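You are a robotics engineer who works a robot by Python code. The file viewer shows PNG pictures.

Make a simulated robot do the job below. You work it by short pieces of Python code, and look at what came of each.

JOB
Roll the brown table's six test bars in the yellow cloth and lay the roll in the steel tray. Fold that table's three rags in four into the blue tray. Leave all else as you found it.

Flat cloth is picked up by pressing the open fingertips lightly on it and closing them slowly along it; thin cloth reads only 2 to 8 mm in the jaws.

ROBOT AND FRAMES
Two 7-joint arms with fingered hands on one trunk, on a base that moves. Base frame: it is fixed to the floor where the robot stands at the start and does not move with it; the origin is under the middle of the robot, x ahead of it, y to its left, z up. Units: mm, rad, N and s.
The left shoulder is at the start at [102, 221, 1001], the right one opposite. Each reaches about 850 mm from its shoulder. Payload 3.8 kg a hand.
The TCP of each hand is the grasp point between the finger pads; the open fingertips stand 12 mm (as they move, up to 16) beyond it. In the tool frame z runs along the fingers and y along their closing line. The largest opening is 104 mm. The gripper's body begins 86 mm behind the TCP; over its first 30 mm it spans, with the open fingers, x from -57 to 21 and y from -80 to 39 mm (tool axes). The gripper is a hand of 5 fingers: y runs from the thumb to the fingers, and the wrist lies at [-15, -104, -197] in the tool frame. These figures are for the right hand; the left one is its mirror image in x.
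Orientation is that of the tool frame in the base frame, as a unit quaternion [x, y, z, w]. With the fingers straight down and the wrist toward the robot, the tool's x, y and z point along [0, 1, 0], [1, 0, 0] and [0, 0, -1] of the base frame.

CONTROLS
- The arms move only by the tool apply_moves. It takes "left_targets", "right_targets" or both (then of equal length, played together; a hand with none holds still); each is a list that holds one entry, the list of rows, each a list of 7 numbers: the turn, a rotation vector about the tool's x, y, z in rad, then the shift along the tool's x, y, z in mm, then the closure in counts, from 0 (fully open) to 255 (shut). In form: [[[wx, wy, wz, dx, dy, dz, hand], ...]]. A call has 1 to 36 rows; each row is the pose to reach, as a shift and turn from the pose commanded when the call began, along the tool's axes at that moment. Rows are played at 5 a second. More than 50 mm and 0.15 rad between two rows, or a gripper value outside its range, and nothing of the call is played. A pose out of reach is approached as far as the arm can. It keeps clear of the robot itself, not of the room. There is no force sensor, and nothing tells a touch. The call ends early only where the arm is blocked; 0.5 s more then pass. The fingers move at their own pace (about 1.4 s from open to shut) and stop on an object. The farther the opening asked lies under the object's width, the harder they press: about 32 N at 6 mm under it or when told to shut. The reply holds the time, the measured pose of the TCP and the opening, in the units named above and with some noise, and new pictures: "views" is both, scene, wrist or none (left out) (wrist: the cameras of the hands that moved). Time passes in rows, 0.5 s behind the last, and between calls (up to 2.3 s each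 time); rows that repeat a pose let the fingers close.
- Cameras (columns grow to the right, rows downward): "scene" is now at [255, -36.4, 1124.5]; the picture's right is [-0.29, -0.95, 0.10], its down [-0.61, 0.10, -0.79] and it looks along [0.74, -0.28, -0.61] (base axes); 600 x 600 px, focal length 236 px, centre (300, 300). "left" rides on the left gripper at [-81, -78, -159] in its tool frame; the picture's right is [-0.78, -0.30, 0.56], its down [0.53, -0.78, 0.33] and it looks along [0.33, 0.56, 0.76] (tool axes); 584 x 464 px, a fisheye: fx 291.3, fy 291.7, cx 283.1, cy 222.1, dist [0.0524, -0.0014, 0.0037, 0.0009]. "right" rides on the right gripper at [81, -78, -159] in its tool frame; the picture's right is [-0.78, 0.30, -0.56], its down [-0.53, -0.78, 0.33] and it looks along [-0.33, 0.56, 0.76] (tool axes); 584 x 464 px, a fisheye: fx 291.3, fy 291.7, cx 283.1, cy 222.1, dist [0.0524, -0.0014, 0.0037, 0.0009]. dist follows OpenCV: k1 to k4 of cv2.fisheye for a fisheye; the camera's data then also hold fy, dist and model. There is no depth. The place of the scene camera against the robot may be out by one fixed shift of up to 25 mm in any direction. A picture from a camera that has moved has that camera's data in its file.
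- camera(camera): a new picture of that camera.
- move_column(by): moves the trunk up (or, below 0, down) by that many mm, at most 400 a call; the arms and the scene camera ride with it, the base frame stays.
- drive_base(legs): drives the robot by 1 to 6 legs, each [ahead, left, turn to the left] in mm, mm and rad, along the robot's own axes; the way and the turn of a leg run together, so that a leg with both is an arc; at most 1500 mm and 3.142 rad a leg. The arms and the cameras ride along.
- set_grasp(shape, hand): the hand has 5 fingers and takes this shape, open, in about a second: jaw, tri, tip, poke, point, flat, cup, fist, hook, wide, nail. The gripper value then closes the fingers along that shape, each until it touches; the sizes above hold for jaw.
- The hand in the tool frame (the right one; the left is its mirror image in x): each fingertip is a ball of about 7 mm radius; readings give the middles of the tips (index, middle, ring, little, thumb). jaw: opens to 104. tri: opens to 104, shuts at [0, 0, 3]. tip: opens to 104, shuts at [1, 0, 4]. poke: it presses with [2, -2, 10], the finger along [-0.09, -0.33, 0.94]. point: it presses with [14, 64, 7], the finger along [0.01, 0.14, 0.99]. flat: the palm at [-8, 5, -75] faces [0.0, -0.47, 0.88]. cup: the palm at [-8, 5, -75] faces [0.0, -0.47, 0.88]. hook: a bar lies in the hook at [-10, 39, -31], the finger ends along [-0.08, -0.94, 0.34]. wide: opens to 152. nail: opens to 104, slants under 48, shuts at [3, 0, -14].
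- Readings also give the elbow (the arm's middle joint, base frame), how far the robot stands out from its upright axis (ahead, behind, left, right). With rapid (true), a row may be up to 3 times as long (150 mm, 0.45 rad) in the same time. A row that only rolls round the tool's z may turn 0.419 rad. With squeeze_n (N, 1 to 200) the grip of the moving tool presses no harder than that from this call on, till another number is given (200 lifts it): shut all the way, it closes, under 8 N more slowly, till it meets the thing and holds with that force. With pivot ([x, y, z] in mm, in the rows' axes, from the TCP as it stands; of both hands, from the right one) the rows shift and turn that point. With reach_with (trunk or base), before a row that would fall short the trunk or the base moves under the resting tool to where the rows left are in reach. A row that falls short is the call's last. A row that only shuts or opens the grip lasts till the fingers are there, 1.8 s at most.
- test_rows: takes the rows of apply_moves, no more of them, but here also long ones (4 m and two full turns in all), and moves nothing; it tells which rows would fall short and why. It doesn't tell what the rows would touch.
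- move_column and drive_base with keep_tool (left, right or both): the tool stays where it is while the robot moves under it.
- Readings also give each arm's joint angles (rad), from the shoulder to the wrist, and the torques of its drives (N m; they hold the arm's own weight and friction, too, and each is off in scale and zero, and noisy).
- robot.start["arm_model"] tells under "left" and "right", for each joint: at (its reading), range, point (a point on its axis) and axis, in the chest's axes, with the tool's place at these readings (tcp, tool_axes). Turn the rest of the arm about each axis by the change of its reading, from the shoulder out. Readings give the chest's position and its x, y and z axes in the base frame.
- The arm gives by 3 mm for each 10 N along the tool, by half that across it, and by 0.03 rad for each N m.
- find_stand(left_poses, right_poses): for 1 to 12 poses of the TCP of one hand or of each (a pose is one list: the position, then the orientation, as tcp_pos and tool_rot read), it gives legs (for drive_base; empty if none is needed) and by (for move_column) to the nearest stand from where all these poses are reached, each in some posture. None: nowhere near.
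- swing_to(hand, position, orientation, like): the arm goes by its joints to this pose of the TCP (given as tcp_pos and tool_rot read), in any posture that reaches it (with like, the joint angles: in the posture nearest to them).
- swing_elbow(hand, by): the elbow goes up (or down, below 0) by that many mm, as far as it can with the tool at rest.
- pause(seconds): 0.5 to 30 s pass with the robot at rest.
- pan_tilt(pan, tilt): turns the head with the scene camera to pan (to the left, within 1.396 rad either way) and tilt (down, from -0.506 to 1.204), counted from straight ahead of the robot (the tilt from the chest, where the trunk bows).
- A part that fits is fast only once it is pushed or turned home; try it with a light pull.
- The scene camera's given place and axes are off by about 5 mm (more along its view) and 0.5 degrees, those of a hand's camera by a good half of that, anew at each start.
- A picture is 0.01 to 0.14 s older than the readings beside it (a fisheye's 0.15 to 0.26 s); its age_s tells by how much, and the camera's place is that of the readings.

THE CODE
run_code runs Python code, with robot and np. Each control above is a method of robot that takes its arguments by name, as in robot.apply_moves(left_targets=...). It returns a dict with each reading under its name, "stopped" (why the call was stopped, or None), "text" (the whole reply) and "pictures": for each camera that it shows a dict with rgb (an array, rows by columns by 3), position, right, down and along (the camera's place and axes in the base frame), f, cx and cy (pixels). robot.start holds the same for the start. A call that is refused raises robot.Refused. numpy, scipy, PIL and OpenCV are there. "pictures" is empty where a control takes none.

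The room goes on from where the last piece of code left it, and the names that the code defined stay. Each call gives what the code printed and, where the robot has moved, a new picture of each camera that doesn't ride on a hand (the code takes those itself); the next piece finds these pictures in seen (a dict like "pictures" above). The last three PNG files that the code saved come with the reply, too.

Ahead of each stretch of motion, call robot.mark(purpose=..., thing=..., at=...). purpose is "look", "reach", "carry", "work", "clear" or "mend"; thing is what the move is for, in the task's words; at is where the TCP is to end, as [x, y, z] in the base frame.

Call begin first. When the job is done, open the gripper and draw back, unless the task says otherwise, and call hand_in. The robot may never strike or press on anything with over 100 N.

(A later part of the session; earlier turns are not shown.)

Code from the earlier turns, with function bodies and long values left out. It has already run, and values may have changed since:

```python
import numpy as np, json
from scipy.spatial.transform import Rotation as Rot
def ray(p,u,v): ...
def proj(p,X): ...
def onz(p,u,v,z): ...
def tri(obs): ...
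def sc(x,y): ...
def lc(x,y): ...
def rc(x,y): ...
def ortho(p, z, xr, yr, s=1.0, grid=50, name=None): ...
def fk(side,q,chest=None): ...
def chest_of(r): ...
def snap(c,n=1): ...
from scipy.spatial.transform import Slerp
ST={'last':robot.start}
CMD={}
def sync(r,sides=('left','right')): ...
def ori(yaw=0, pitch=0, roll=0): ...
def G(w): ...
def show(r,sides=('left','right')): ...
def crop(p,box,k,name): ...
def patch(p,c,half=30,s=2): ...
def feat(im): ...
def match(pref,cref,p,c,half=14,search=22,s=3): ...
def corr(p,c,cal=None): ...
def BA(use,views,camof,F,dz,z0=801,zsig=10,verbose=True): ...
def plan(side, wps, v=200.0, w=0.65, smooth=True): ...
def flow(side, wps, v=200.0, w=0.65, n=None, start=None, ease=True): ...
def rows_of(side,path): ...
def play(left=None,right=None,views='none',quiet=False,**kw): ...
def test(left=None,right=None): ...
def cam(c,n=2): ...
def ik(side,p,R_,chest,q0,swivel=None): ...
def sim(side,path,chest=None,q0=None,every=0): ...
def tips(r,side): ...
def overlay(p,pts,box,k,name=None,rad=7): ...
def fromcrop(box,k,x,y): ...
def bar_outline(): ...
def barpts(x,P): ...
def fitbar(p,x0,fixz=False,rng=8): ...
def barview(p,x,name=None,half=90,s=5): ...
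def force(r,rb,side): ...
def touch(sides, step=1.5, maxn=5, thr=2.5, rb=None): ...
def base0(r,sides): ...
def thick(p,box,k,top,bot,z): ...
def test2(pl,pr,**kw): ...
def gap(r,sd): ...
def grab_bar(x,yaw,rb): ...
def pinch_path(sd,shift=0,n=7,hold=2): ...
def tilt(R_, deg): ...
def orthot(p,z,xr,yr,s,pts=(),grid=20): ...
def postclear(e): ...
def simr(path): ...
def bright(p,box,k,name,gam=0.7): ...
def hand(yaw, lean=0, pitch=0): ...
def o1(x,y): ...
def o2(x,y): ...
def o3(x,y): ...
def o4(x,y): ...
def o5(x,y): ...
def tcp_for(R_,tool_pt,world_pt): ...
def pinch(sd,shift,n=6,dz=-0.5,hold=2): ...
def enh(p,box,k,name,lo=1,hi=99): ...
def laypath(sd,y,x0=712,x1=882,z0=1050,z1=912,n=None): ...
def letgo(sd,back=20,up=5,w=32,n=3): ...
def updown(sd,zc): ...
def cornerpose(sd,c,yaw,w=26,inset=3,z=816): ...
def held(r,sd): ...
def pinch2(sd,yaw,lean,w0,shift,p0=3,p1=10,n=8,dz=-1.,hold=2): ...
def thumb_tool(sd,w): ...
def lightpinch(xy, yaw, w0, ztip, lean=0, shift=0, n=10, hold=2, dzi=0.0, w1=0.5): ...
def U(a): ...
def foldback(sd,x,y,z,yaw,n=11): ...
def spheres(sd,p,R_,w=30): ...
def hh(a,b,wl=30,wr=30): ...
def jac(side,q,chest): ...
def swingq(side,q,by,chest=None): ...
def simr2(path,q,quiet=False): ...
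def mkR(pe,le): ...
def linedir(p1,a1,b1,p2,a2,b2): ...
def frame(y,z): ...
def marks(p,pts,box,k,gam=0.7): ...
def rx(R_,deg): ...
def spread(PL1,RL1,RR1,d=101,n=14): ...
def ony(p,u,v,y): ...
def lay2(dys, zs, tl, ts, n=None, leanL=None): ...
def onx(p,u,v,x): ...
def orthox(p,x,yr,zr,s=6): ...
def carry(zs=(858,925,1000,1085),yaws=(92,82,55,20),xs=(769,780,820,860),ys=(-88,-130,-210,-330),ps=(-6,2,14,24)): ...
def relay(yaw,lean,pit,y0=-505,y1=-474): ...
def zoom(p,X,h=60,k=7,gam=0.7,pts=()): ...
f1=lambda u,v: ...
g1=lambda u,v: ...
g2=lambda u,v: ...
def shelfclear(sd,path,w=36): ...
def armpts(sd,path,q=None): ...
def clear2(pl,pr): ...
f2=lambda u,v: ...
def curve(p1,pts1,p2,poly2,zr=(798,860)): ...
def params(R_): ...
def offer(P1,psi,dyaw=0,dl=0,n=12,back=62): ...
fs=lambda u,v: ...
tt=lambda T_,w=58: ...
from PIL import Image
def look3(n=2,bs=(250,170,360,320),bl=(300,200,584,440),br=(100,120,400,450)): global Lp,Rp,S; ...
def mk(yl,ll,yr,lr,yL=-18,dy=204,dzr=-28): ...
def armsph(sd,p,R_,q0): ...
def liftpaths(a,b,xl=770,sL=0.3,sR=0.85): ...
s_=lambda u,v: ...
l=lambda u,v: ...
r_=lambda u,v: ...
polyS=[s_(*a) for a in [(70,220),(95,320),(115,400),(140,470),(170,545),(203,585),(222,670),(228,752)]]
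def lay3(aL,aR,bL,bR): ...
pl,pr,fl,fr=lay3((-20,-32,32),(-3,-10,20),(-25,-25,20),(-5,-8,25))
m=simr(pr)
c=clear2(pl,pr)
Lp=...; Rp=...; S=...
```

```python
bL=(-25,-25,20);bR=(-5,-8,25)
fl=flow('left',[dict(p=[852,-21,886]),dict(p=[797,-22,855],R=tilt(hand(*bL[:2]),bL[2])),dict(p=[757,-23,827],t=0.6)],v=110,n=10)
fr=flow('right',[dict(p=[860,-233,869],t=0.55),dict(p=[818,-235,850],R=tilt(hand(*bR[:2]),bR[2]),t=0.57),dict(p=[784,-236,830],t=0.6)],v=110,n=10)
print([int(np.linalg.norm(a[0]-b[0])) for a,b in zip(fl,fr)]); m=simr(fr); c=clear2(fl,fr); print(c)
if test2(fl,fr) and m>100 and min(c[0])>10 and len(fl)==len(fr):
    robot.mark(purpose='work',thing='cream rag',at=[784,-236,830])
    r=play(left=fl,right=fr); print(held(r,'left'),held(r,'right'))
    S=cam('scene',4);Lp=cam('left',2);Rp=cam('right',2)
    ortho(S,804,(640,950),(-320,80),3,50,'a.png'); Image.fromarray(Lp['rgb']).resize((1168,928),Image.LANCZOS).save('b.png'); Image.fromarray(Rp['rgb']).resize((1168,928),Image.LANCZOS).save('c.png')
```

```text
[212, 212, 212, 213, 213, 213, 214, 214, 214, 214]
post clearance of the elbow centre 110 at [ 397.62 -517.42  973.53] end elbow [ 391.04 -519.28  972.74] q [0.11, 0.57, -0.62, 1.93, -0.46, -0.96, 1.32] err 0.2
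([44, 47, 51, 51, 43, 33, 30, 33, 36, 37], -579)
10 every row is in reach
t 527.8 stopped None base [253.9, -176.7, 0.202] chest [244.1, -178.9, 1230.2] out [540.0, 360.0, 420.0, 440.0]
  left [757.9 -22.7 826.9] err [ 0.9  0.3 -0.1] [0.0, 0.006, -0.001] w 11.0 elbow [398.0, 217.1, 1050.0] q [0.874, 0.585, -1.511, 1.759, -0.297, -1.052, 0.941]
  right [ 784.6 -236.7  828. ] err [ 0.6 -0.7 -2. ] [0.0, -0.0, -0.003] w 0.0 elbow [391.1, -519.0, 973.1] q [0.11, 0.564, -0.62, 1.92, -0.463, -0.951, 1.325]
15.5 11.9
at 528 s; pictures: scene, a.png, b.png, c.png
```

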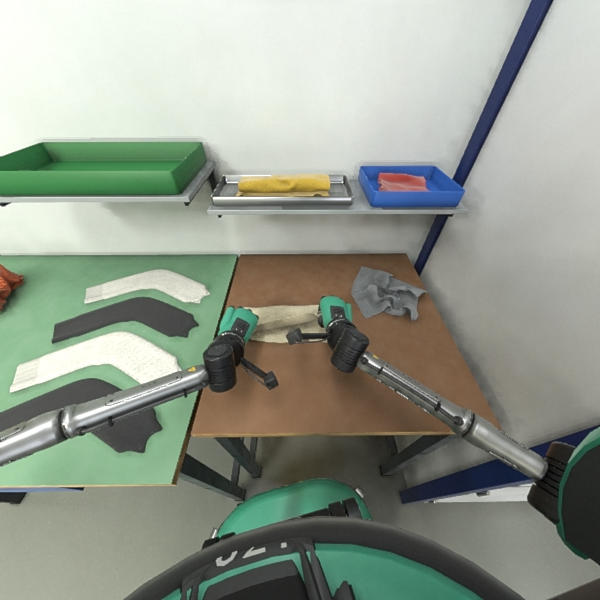

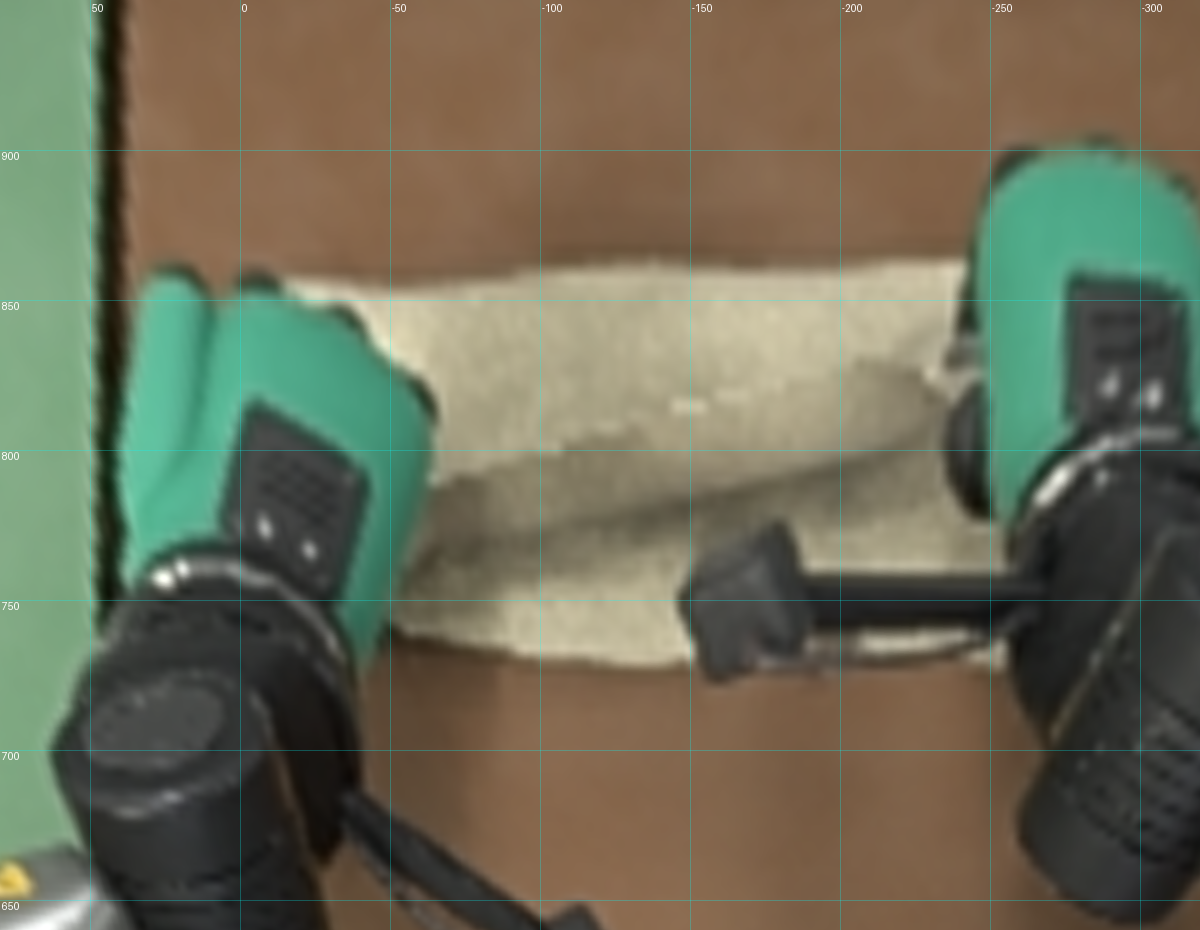

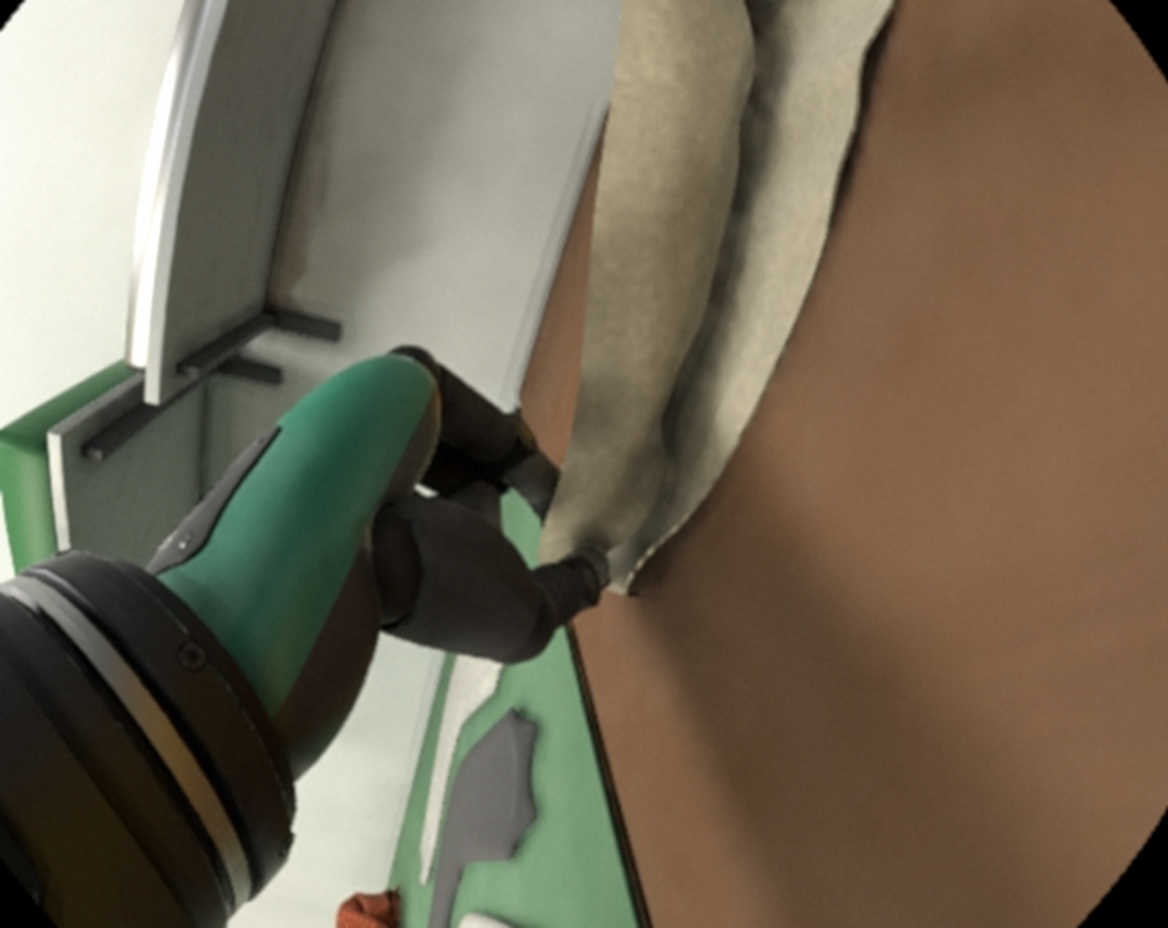

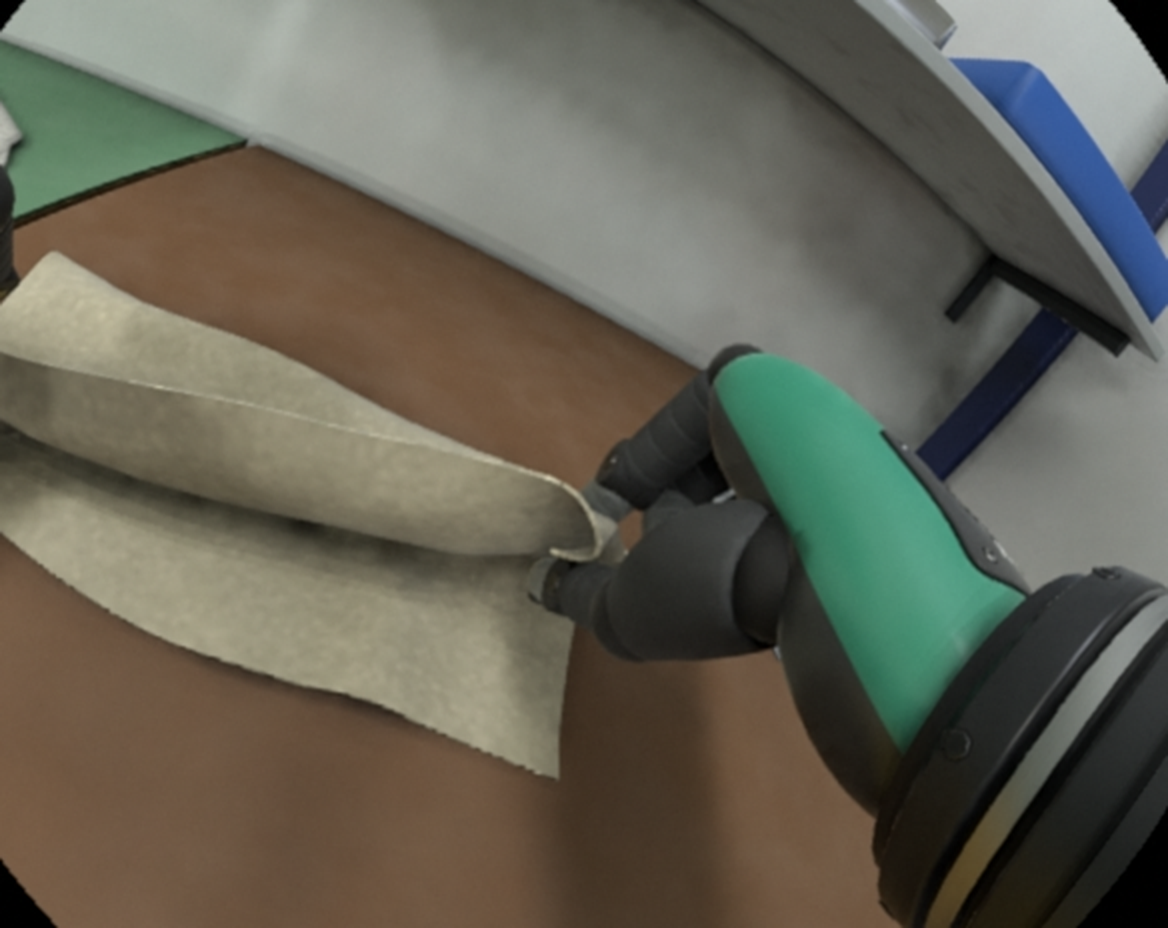

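```python
pr=flow('right',[dict(p=[778,-236,827],t=0.25),dict(p=[757,-236,827],R=tilt(hand(-5,-6),15),g=G(34),t=0.6),dict(p=[716,-237,827],R=tilt(hand(-5,-5),10),t=0.55),dict(p=[705,-240,880],t=0.6)],v=110,n=10)
pl=flow('left',[dict(p=[752,-23,826],t=0.25),dict(p=[735,-20,830],R=tilt(hand(-22,-20),15),g=G(32),t=0.6),dict(p=[716,-15,838],R=tilt(hand(-20,-12),12),t=0.55),dict(p=[730,-10,885],R=tilt(hand(-16,-2),10),g=G(36),t=0.6)],v=110,n=10)
m=simr(pr); c=clear2(pl,pr); print(c,[hh(a,b,32,32)[3:] for a,b in zip(pl,pr)])
if test2(pl,pr) and m>100 and min(c[0])>3 and len(pl)==len(pr):
    robot.mark(purpose='clear',thing='cream rag',at=[705,-240,880])
    r=play(left=pl,right=pr)
    S=cam('scene',4);Lp=cam('left',2);Rp=cam('right',2)
    ortho(S,804,(640,950),(-320,80),3,50,'a.png'); Image.fromarray(Lp['rgb']).resize((1168,928),Image.LANCZOS).save('b.png'); Image.fromarray(Rp['rgb']).resize((1168,928),Image.LANCZOS).save('c.png')
```

```text
post clearance of the elbow centre 98 at [ 391.71 -532.73  981.07] end elbow [ 391.71 -532.73  981.07] q [0.1, 0.62, -0.59, 2.26, -0.14, -1.4, 1.11] err 0.0
([36, 35, 35, 34, 29, 23, 20, 18, 22, 29], -592) [(809, 808), (810, 808), (812, 810), (814, 811), (816, 812), (819, 812), (824, 813), (833, 821), (850, 840), (871, 866)]
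10 every row is in reach
at 528 s; pictures: scene
```

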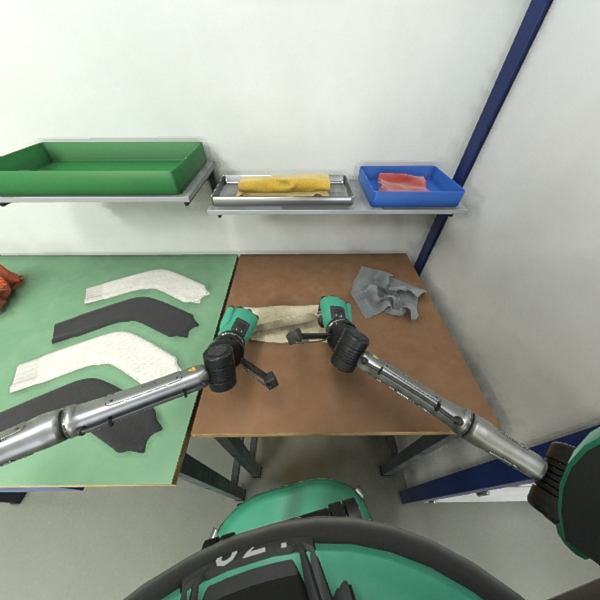

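```python
pr=flow('right',[dict(p=[778,-236,827],t=0.25),dict(p=[757,-236,827],R=tilt(hand(-6,-6),15),g=G(34),t=0.6),dict(p=[716,-237,827],R=tilt(hand(-8,-5),10),t=0.55),dict(p=[708,-240,880],R=tilt(hand(-10,-4),10),t=0.6)],v=110,n=10)
pl=flow('left',[dict(p=[752,-23,826],t=0.25),dict(p=[735,-20,830],R=tilt(hand(-23,-20),15),g=G(32),t=0.6),dict(p=[716,-12,838],R=tilt(hand(-23,-12),12),t=0.55),dict(p=[730,-5,885],R=tilt(hand(-20,-2),10),g=G(36),t=0.6)],v=110,n=10)
m=simr(pr); c=clear2(pl,pr); print(c)
if test2(pl,pr) and m>100 and min(c[0])>3 and len(pl)==len(pr):
    robot.mark(purpose='clear',thing='cream rag',at=[708,-240,880])
    r=play(left=pl,right=pr)
    S=cam('scene',4);Lp=cam('left',2);Rp=cam('right',2)
    ortho(S,804,(640,950),(-320,80),3,50,'a.png'); Image.fromarray(Lp['rgb']).resize((1168,928),Image.LANCZOS).save('b.png'); Image.fromarray(Rp['rgb']).resize((1168,928),Image.LANCZOS).save('c.png')
```

```text
post clearance of the elbow centre 111 at [ 393.09 -518.63  973.65] end elbow [ 391.47 -515.76  971.78] q [0.12, 0.55, -0.59, 2.23, -0.21, -1.48, 1.14] err 0.0
([36, 36, 36, 36, 33, 30, 29, 27, 29, 33], -579)
10 every row is in reach
t 530.3 stopped None base [253.9, -176.7, 0.202] chest [244.6, -178.6, 1229.3] out [540.0, 360.0, 490.0, 440.0]
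  left [730.9  -4.2 885.1] err [0.9 0.8 0.1] [-0.0, 0.003, 0.003] w 33.6 elbow [378.9, 276.1, 1110.0] q [1.044, 0.84, -1.388, 1.95, 0.496, -0.867, 0.775]
  right [ 708.4 -240.4  878.1] err [ 0.4 -0.4 -1.9] [-0.003, -0.001, -0.001] w 33.4 elbow [392.9, -518.1, 973.1] q [0.12, 0.562, -0.6, 2.232, -0.202, -1.473, 1.154]
at 530 s; pictures: scene, a.png, b.png, c.png
```

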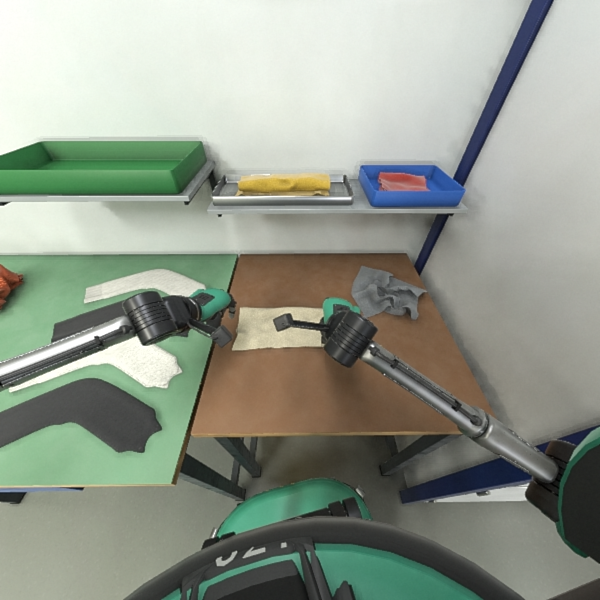

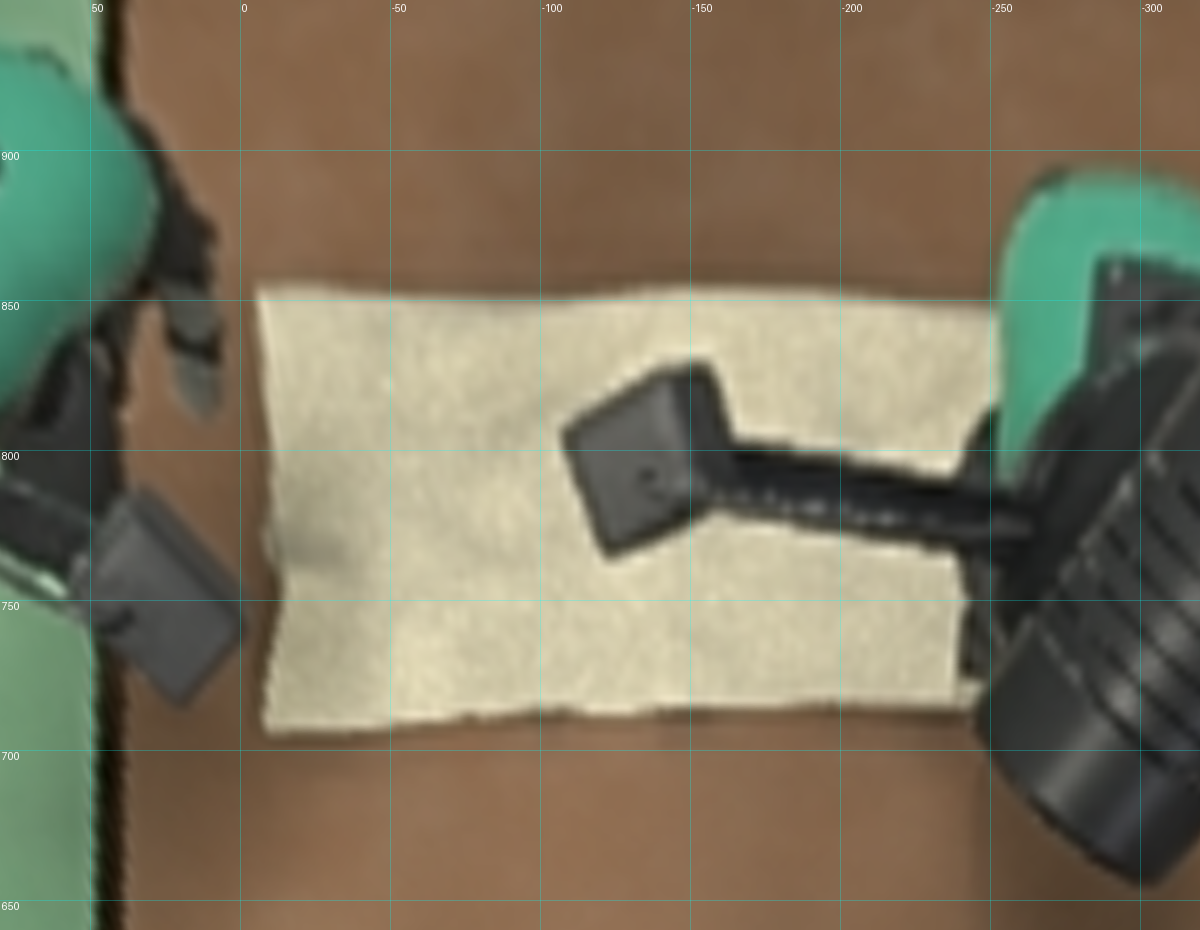

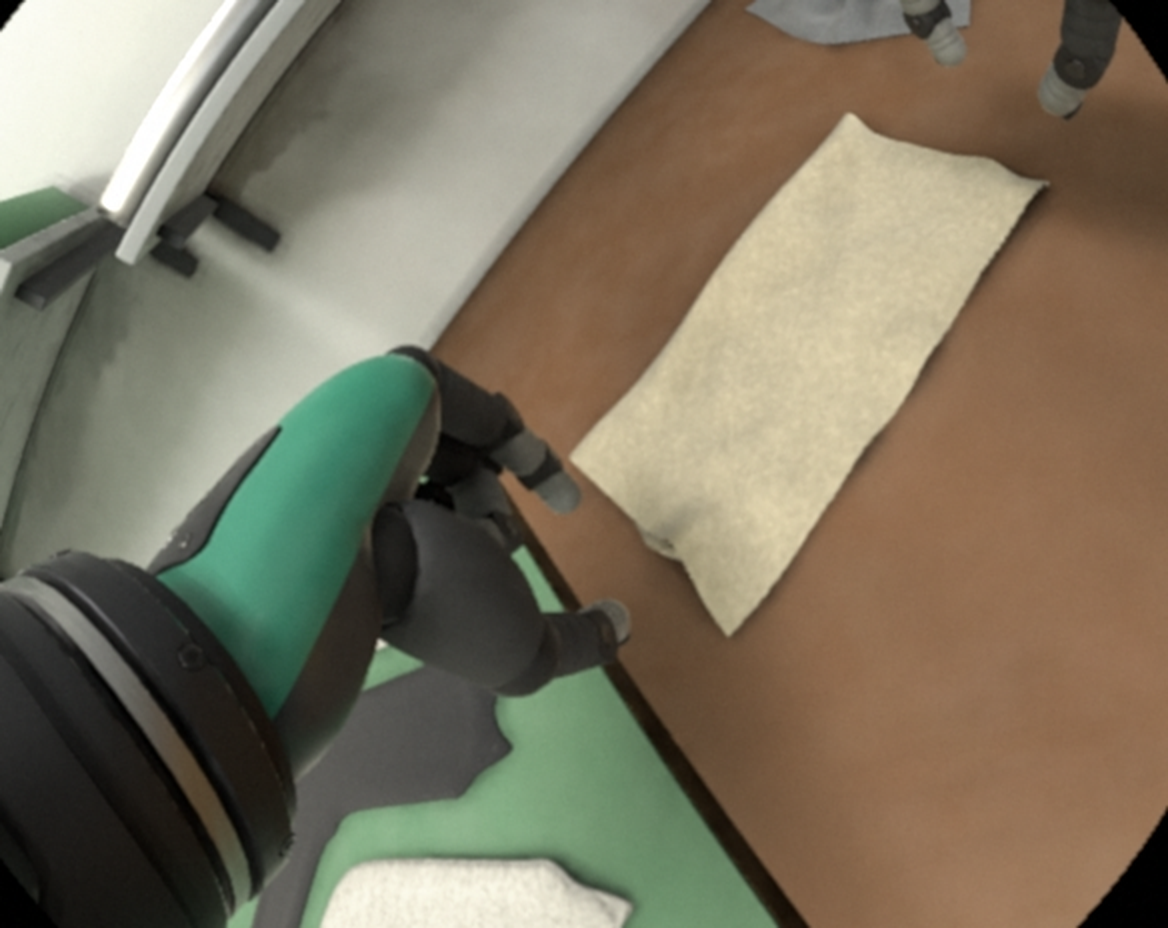

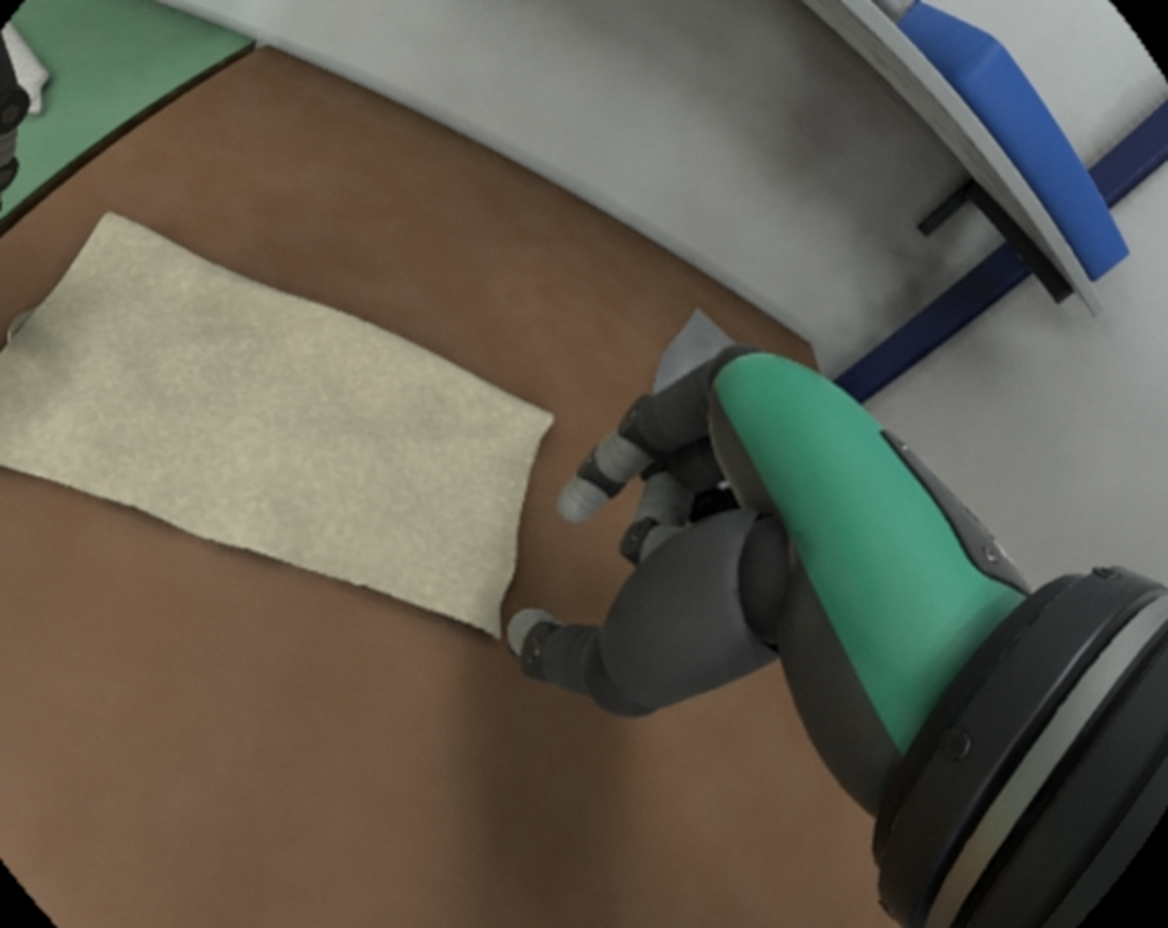

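```python
S=cam('scene',6);Lp=cam('left',4);Rp=cam('right',4)
h=lambda u,v:(u/2-0.5,v/2-0.5)
print('ML',tri([(Lp,*h(571,460)),(Rp,*h(107,212))]))
print('MR',tri([(Lp,*h(850,114)),(Rp,*h(553,418))]))
print('c2',tri([(Lp,*h(1048,184)),(Rp,*h(500,638))]))
print('c1',onz(Lp,*h(728,636),803),'c4',tri([(Lp,*h(645,540)),(Rp,*h(10,322))]))
polyR=[h(*a) for a in [(107,212),(180,248),(260,283),(360,318),(450,366),(553,418)]]
print(curve(Lp,[h(*a) for a in [(590,438),(612,410),(640,382),(690,310),(740,235)]],Rp,polyR))
ortho(Lp,805,(680,900),(-290,30),4,20,'a.png'); enh(Lp,(270,190,400,330),8,'b.png',0.5,99.8)
```

```text
ML (array([830.07,  -8.31, 822.63]), [0.1, 0.1])
MR (array([ 842.99, -271.47,  803.3 ]), [0.0, 0.0])
c2 (array([ 714.61, -262.5 ,  787.97]), [2.1, 2.1])
c1 [706.59  -3.77 803.  ] c4 (array([752.66, -11.07, 824.02]), [3.1, 3.1])
[[ 830.23  -23.63  821.5 ]
 [ 822.76  -42.87  827.75]
 [ 844.87  -63.17  805.  ]
 [ 829.43 -108.54  821.5 ]
 [ 827.15 -155.36  827.5 ]]
at 530 s; pictures: a.png, b.png
```

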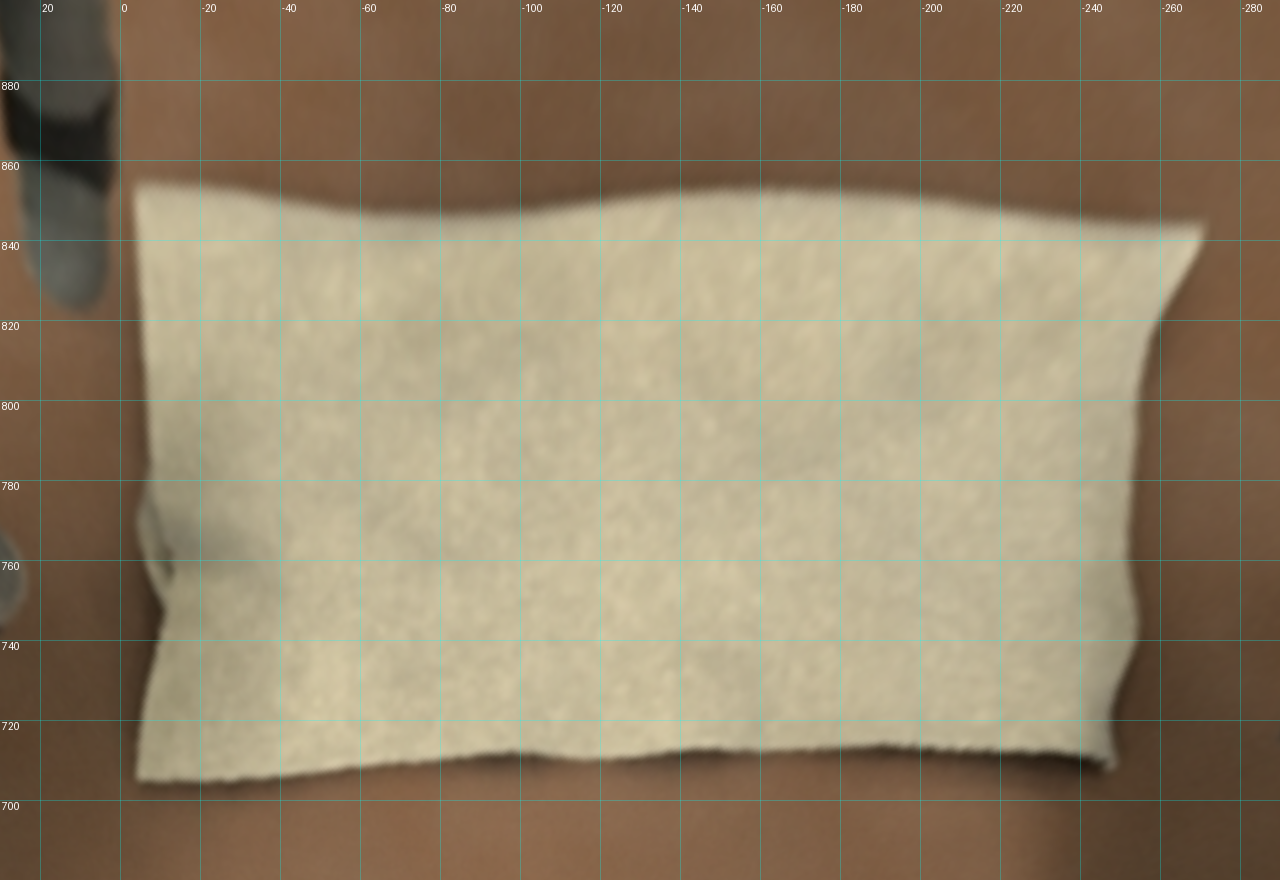

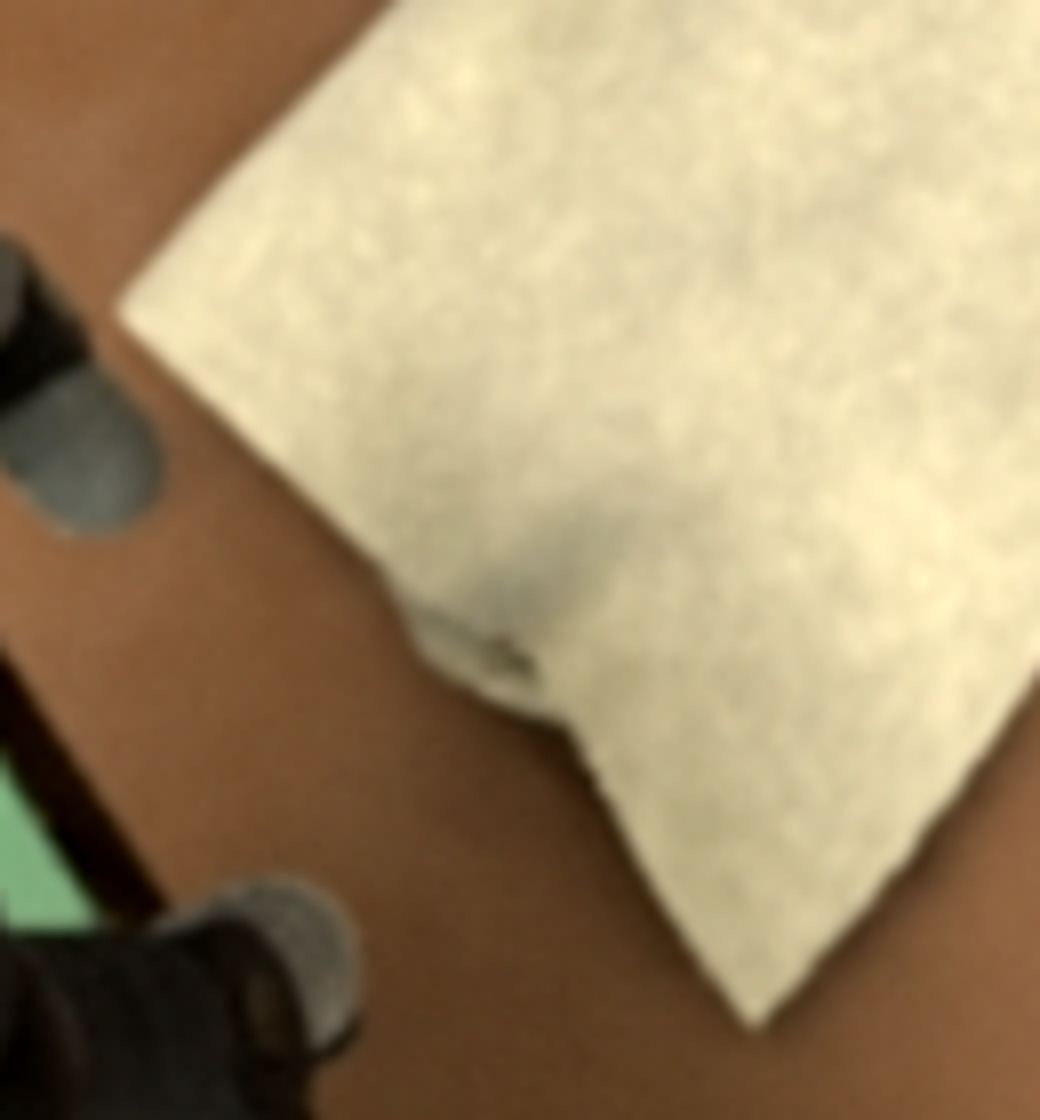

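```python
pl=flow('left',[dict(p=[800,-20,872],R=hand(-8,0,3)),dict(p=[830,-24,836],R=hand(-5,0,2),g=G(35),t=0.5)],v=130)
sim('left',pl)
qr=ST['last']['right_joint angles']
for by in (0,-10,-20):
    q=swingq('right',qr,by)[0] if by else qr
    for PW,RW in [([815,-250,1075],hand(90,0)),([815,-250,1075],hand(90,15)),([815,-215,1075],hand(90,0)),([815,-180,1060],hand(90,0)),([815,-250,1075],hand(75,10))]:
        pr=flow('right',[dict(p=[760,-255,980],R=hand(35,10)),dict(p=PW,R=RW)],v=170)
        print(by,PW,params(RW),len(pr),end=' '); simr2(pr,q)
```

```text
left end elbow [ 456.28  187.93 1089.23] wrist [ 720.45    0.6  1029.42] q [1.1, 0.43, -1.37, 1.35, 0.62, -0.9, 0.81] worst 0.0 min-y elbow [ 456.28  187.93 1089.23]
0 [815, -250, 1075] [90.  0.  0.] 14 clear 74 at [ 470.58 -547.61 1027.04] end elbow [ 576.76 -491.54 1112.48] q [1.06, 0.59, -0.49, 1.44, 1.43, -1.72, -0.8] worst 0.0
0 [815, -250, 1075] [90. 15. -0.] 14 clear 70 at [ 506.86 -551.78 1062.94] end elbow [ 553.39 -524.57 1099.51] q [0.94, 0.71, -0.47, 1.7, 1.36, -1.54, -0.83] worst 0.0
0 [815, -215, 1075] [90.  0.  0.] 14 clear 74 at [ 470.45 -548.25 1027.46] end elbow [ 584.68 -470.92 1113.1 ] q [1.09, 0.52, -0.52, 1.42, 1.39, -1.7, -0.76] worst 0.0
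0 [815, -180, 1060] [90.  0.  0.] 14 clear 74 at [ 470.79 -548.22 1027.68] end elbow [ 588.16 -451.09 1108.27] q [1.09, 0.46, -0.57, 1.39, 1.35, -1.65, -0.74] worst 0.0
0 [815, -250, 1075] [75. 10. -0.] 12 clear 73 at [ 468.02 -549.05 1026.38] end elbow [ 553.18 -521.68 1096.11] q [0.93, 0.69, -0.46, 1.74, 1.24, -1.54, -0.54] worst 0.0
-10 [815, -250, 1075] [90.  0.  0.] 14 clear 87 at [ 500.4  -534.51 1041.05] end elbow [ 576.84 -482.94 1105.37] q [1.04, 0.55, -0.43, 1.44, 1.38, -1.76, -0.81] worst 0.0
-10 [815, -250, 1075] [90. 15. -0.] 14 clear 83 at [ 504.08 -539.31 1048.52] end elbow [ 553.57 -514.98 1090.2 ] q [0.91, 0.66, -0.41, 1.7, 1.31, -1.58, -0.84] worst 0.0
-10 [815, -215, 1075] [90.  0.  0.] 14 clear 87 at [ 462.69 -534.63 1012.11] end elbow [ 584.17 -462.58 1106.33] q [1.07, 0.49, -0.47, 1.42, 1.35, -1.73, -0.77] worst 0.0
-10 [815, -180, 1060] [90.  0.  0.] 14 clear 87 at [ 463.09 -534.56 1012.32] end elbow [ 586.92 -443.12 1101.73] q [1.07, 0.42, -0.51, 1.39, 1.3, -1.68, -0.75] worst 0.0
-10 [815, -250, 1075] [75. 10. -0.] 12 clear 86 at [ 500.57 -535.76 1042.2 ] end elbow [ 553.21 -511.22 1086.21] q [0.9, 0.65, -0.41, 1.74, 1.19, -1.58, -0.55] worst 0.0
-20 [815, -250, 1075] [90.  0.  0.] 14 clear 104 at [ 496.34 -518.47 1025.92] end elbow [ 576.84 -472.6  1097.91] q [1.01, 0.51, -0.37, 1.44, 1.33, -1.8, -0.81] worst 0.0
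-20 [815, -250, 1075] [90. 15. -0.] 14 clear 98 at [ 500.77 -523.89 1033.44] end elbow [ 553.65 -503.38 1080.35] q [0.89, 0.61, -0.35, 1.7, 1.26, -1.63, -0.86] worst 0.0
-20 [815, -215, 1075] [90.  0.  0.] 14 clear 104 at [ 485.64 -518.34 1017.3 ] end elbow [ 583.46 -452.59 1099.21] q [1.04, 0.44, -0.41, 1.42, 1.29, -1.77, -0.78] worst 0.0
-20 [815, -180, 1060] [90.  0.  0.] 14 clear 104 at [ 485.35 -518.12 1016.95] end elbow [ 585.39 -433.6  1094.86] q [1.04, 0.38, -0.46, 1.39, 1.24, -1.72, -0.76] worst 0.0
-20 [815, -250, 1075] [75. 10. -0.] 12 clear 102 at [ 496.4  -520.09 1027.04] end elbow [ 553.08 -498.54 1075.79] q [0.87, 0.59, -0.34, 1.74, 1.14, -1.63, -0.57] worst 0.0
at 530 s; pictures: none, as the robot has not moved
```

```python
for wps in [[dict(p=[800,-225,960],R=hand(5,12)),dict(p=[825,-215,1050],R=hand(50,15)),dict(p=[820,-235,1100],R=hand(88,0))],
            [dict(p=[800,-215,950],R=hand(10,20)),dict(p=[830,-200,1030],R=hand(55,15)),dict(p=[820,-225,1100],R=hand(88,0))],
            [dict(p=[810,-215,930],R=hand(10,10)),dict(p=[840,-200,1000],R=hand(55,5)),dict(p=[820,-225,1100],R=hand(88,0))]]:
    pr=flow('right',wps,v=170); print(len(pr),end=' '); simr2(pr,qr); simr2(pr,swingq('right',qr,-10)[0]); print(shelfclear('right',pr),clear2(pl,pr))
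```

```text
16 clear 124 at [ 434.07 -497.65  976.72] end elbow [ 587.32 -460.75 1112.07] q [1.09, 0.48, -0.39, 1.41, 1.31, -1.81, -0.75] worst 0.1
clear 139 at [ 420.94 -483.25  965.78] end elbow [ 587.2  -449.9  1105.58] q [1.07, 0.43, -0.33, 1.41, 1.25, -1.85, -0.76] worst 0.1
44 ([15, 5, 7, 23, 54, 87, 98, 108, 112, 111, 112, 114, 117, 121, 126, 130], -557)
16 clear 124 at [ 430.13 -498.31  975.38] end elbow [ 589.16 -458.17 1114.66] q [1.1, 0.47, -0.42, 1.4, 1.32, -1.79, -0.74] worst 0.0
clear 139 at [ 416.51 -484.45  964.67] end elbow [ 588.87 -447.46 1107.96] q [1.08, 0.43, -0.36, 1.4, 1.26, -1.83, -0.75] worst 0.0
37 ([7, -12, -18, -9, 16, 48, 67, 82, 94, 98, 97, 99, 102, 108, 116, 125], -558)
15 clear 123 at [ 433.06 -499.34  977.05] end elbow [ 589.23 -462.82 1117.91] q [1.11, 0.49, -0.45, 1.4, 1.34, -1.77, -0.73] worst 0.1
clear 137 at [ 419.99 -485.24  966.18] end elbow [ 589.04 -453.07 1111.34] q [1.09, 0.45, -0.39, 1.4, 1.29, -1.81, -0.74] worst 0.1
20 ([12, -2, -9, 1, 29, 59, 75, 91, 104, 103, 101, 100, 104, 112, 125], -559)
at 530 s; pictures: none, as the robot has not moved
```

```python
pl=flow('left',[dict(p=[795,-16,874],R=hand(-10,0,3),t=0.9),dict(p=[831,-24,840],R=hand(-5,0,3),g=G(35),t=0.6)],v=130)
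pr=flow('right',[dict(p=[795,-238,960],R=hand(4,8)),dict(p=[825,-218,1050],R=hand(50,14)),dict(p=[820,-240,1105],R=hand(88,0),g=G(50))],v=170)
m=simr(pr); c=clear2(pl,pr); print(c,shelfclear('right',pr),shelfclear('left',pl))
if test2(pl,pr) and m>105 and min(c[0])>8:
    robot.mark(purpose='reach',thing='cream rag',at=[832,-24,811])
    r=play(left=pl,right=pr); rb=r
    S=cam('scene',4);Lp=cam('left',3);Rp=cam('right',3); T=tips(r,'left')[[0,4]]; print(T)
    Image.fromarray(orthot(Lp,812,(760,900),(-100,30),7,T)).save('a.png'); Image.fromarray(Lp['rgb']).resize((1168,928),Image.LANCZOS).save('b.png'); Image.fromarray(Rp['rgb']).resize((1168,928),Image.LANCZOS).save('c.png')
```

```text
post clearance of the elbow centre 119 at [ 430.81 -503.21  977.87] end elbow [ 587.79 -464.53 1115.67] q [1.1, 0.49, -0.39, 1.41, 1.33, -1.81, -0.75] err 0.0
([32, 36, 41, 45, 55, 75, 99, 114, 115, 114, 114, 116, 119, 123, 127, 131], -563) 43 100
16 every row is in reach
t 534.0 stopped None base [253.9, -176.7, 0.202] chest [244.7, -178.8, 1229.3] out [640.0, 360.0, 390.0, 430.0]
  left [831.9 -23.5 839.1] err [ 0.9  0.5 -0.9] [-0.004, -0.0, 0.002] w 33.6 elbow [455.0, 190.3, 1090.2] q [1.094, 0.442, -1.368, 1.363, 0.604, -0.89, 0.824]
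  right [ 820.8 -240.9 1103.6] err [ 0.8 -0.9 -1.4] [-0.008, -0.002, -0.001] w 49.0 elbow [587.0, -470.3, 1116.9] q [1.101, 0.51, -0.412, 1.41, 1.354, -1.792, -0.752]
[[856.72 -25.22 836.8 ]
 [806.16 -21.9  834.43]]
at 534 s; pictures: scene, a.png, b.png, c.png
```

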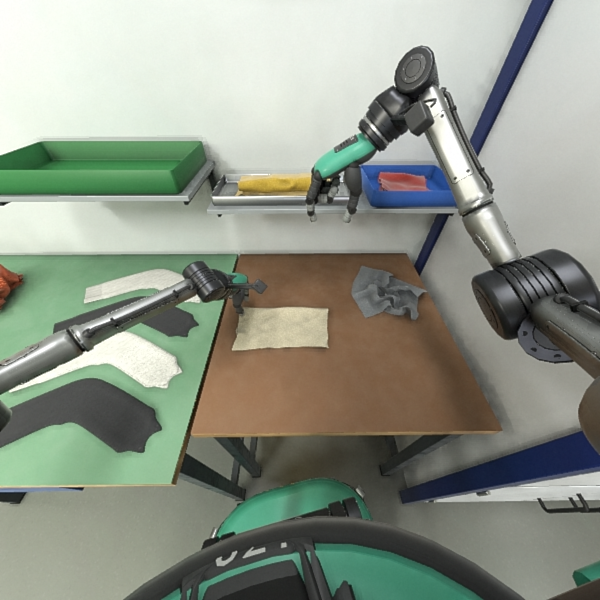

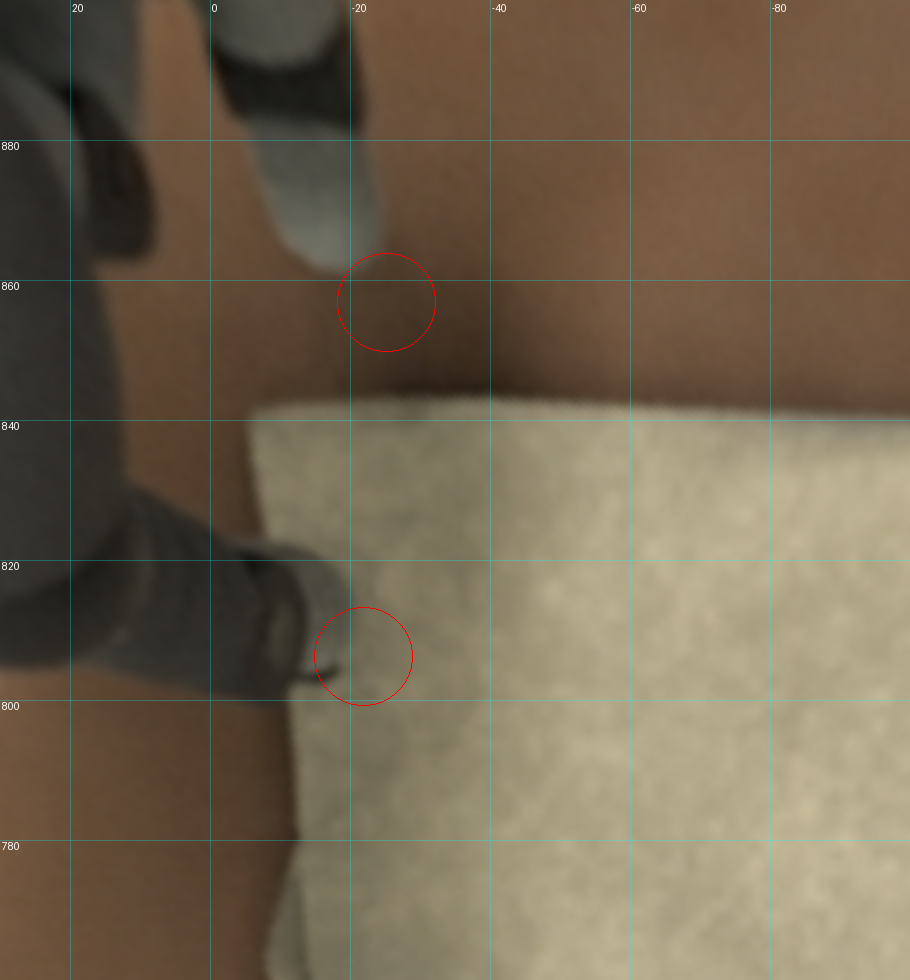

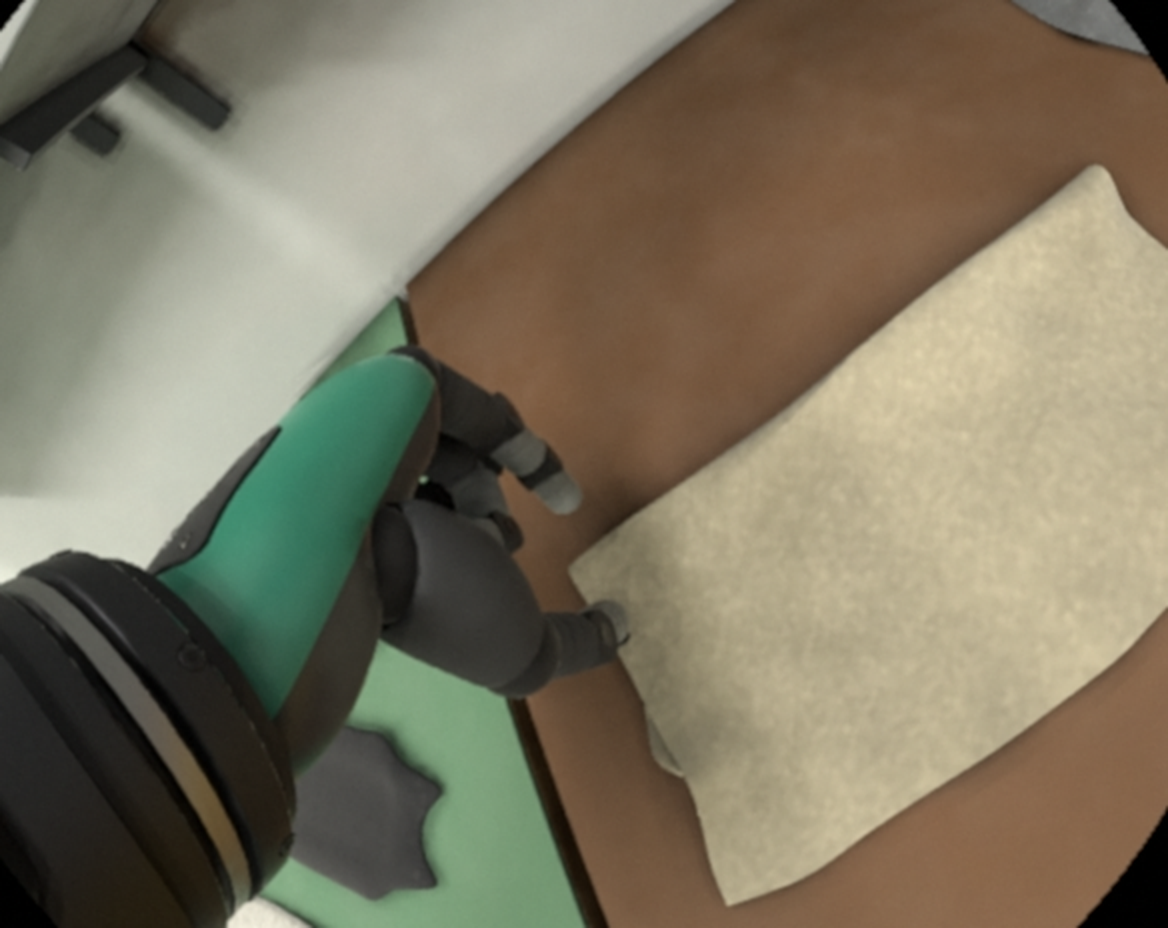

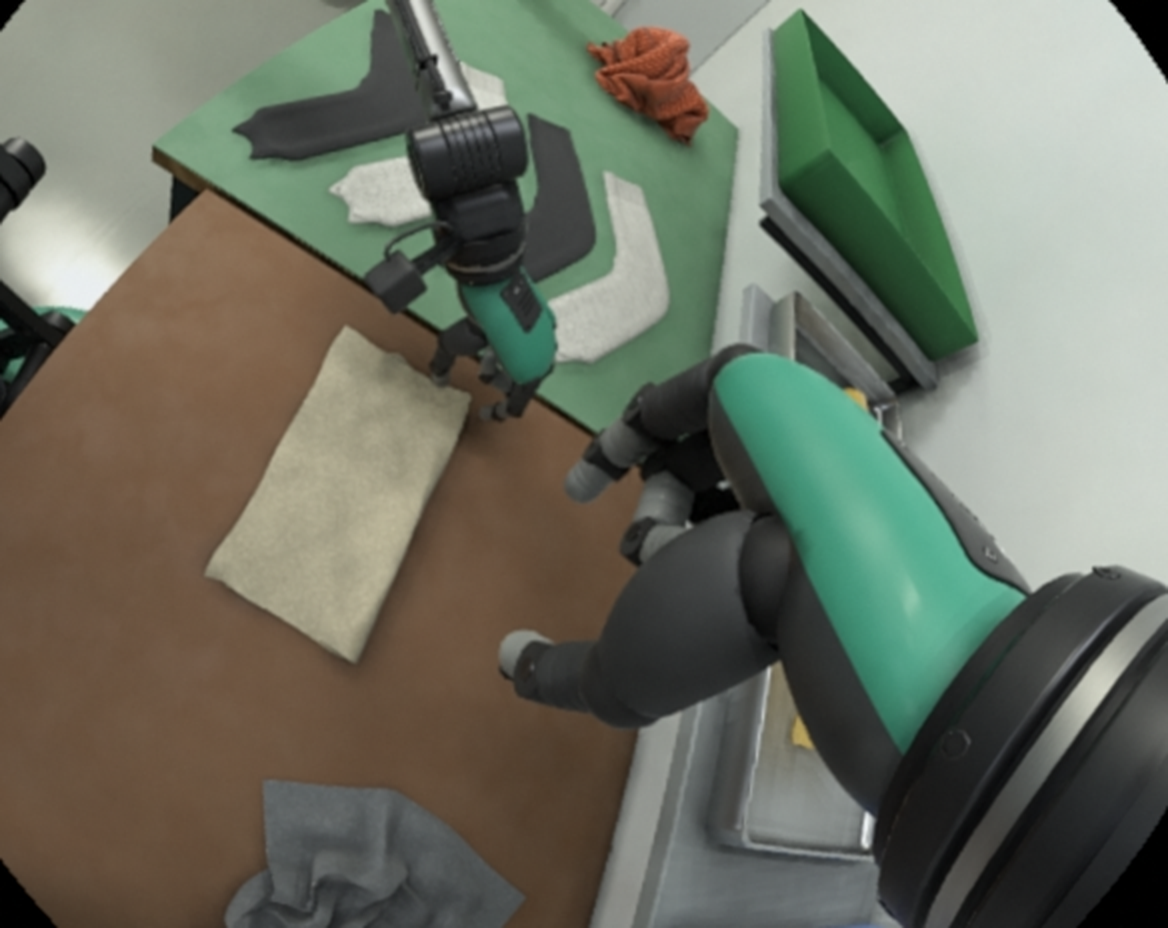

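```python
pl=flow('left',[dict(p=[829,-30,822],t=0.4),dict(p=[829,-30.5,813],t=0.4)],v=80)
r=play(left=pl,quiet=True); ST['e0left']=-0.9
res=touch('left',step=1.3,maxn=3,thr=2.0,rb=rb); print(res,CMD['left'][0])
r=ST['last']; Lp=cam('left',3); T=tips(r,'left')[[0,4]]; print(T)
Image.fromarray(orthot(Lp,806,(690,880),(-120,30),6,T)).save('a.png')
```

```text
left z 813.0 F 2.6 +- 0.6 give 2.5 -> 3.5
{'left': np.float64(814.0611844187237)} [829.  -30.5 813. ]
[[854.71 -31.85 812.3 ]
 [804.17 -28.47 809.93]]
at 535 s; pictures: scene, a.png
```

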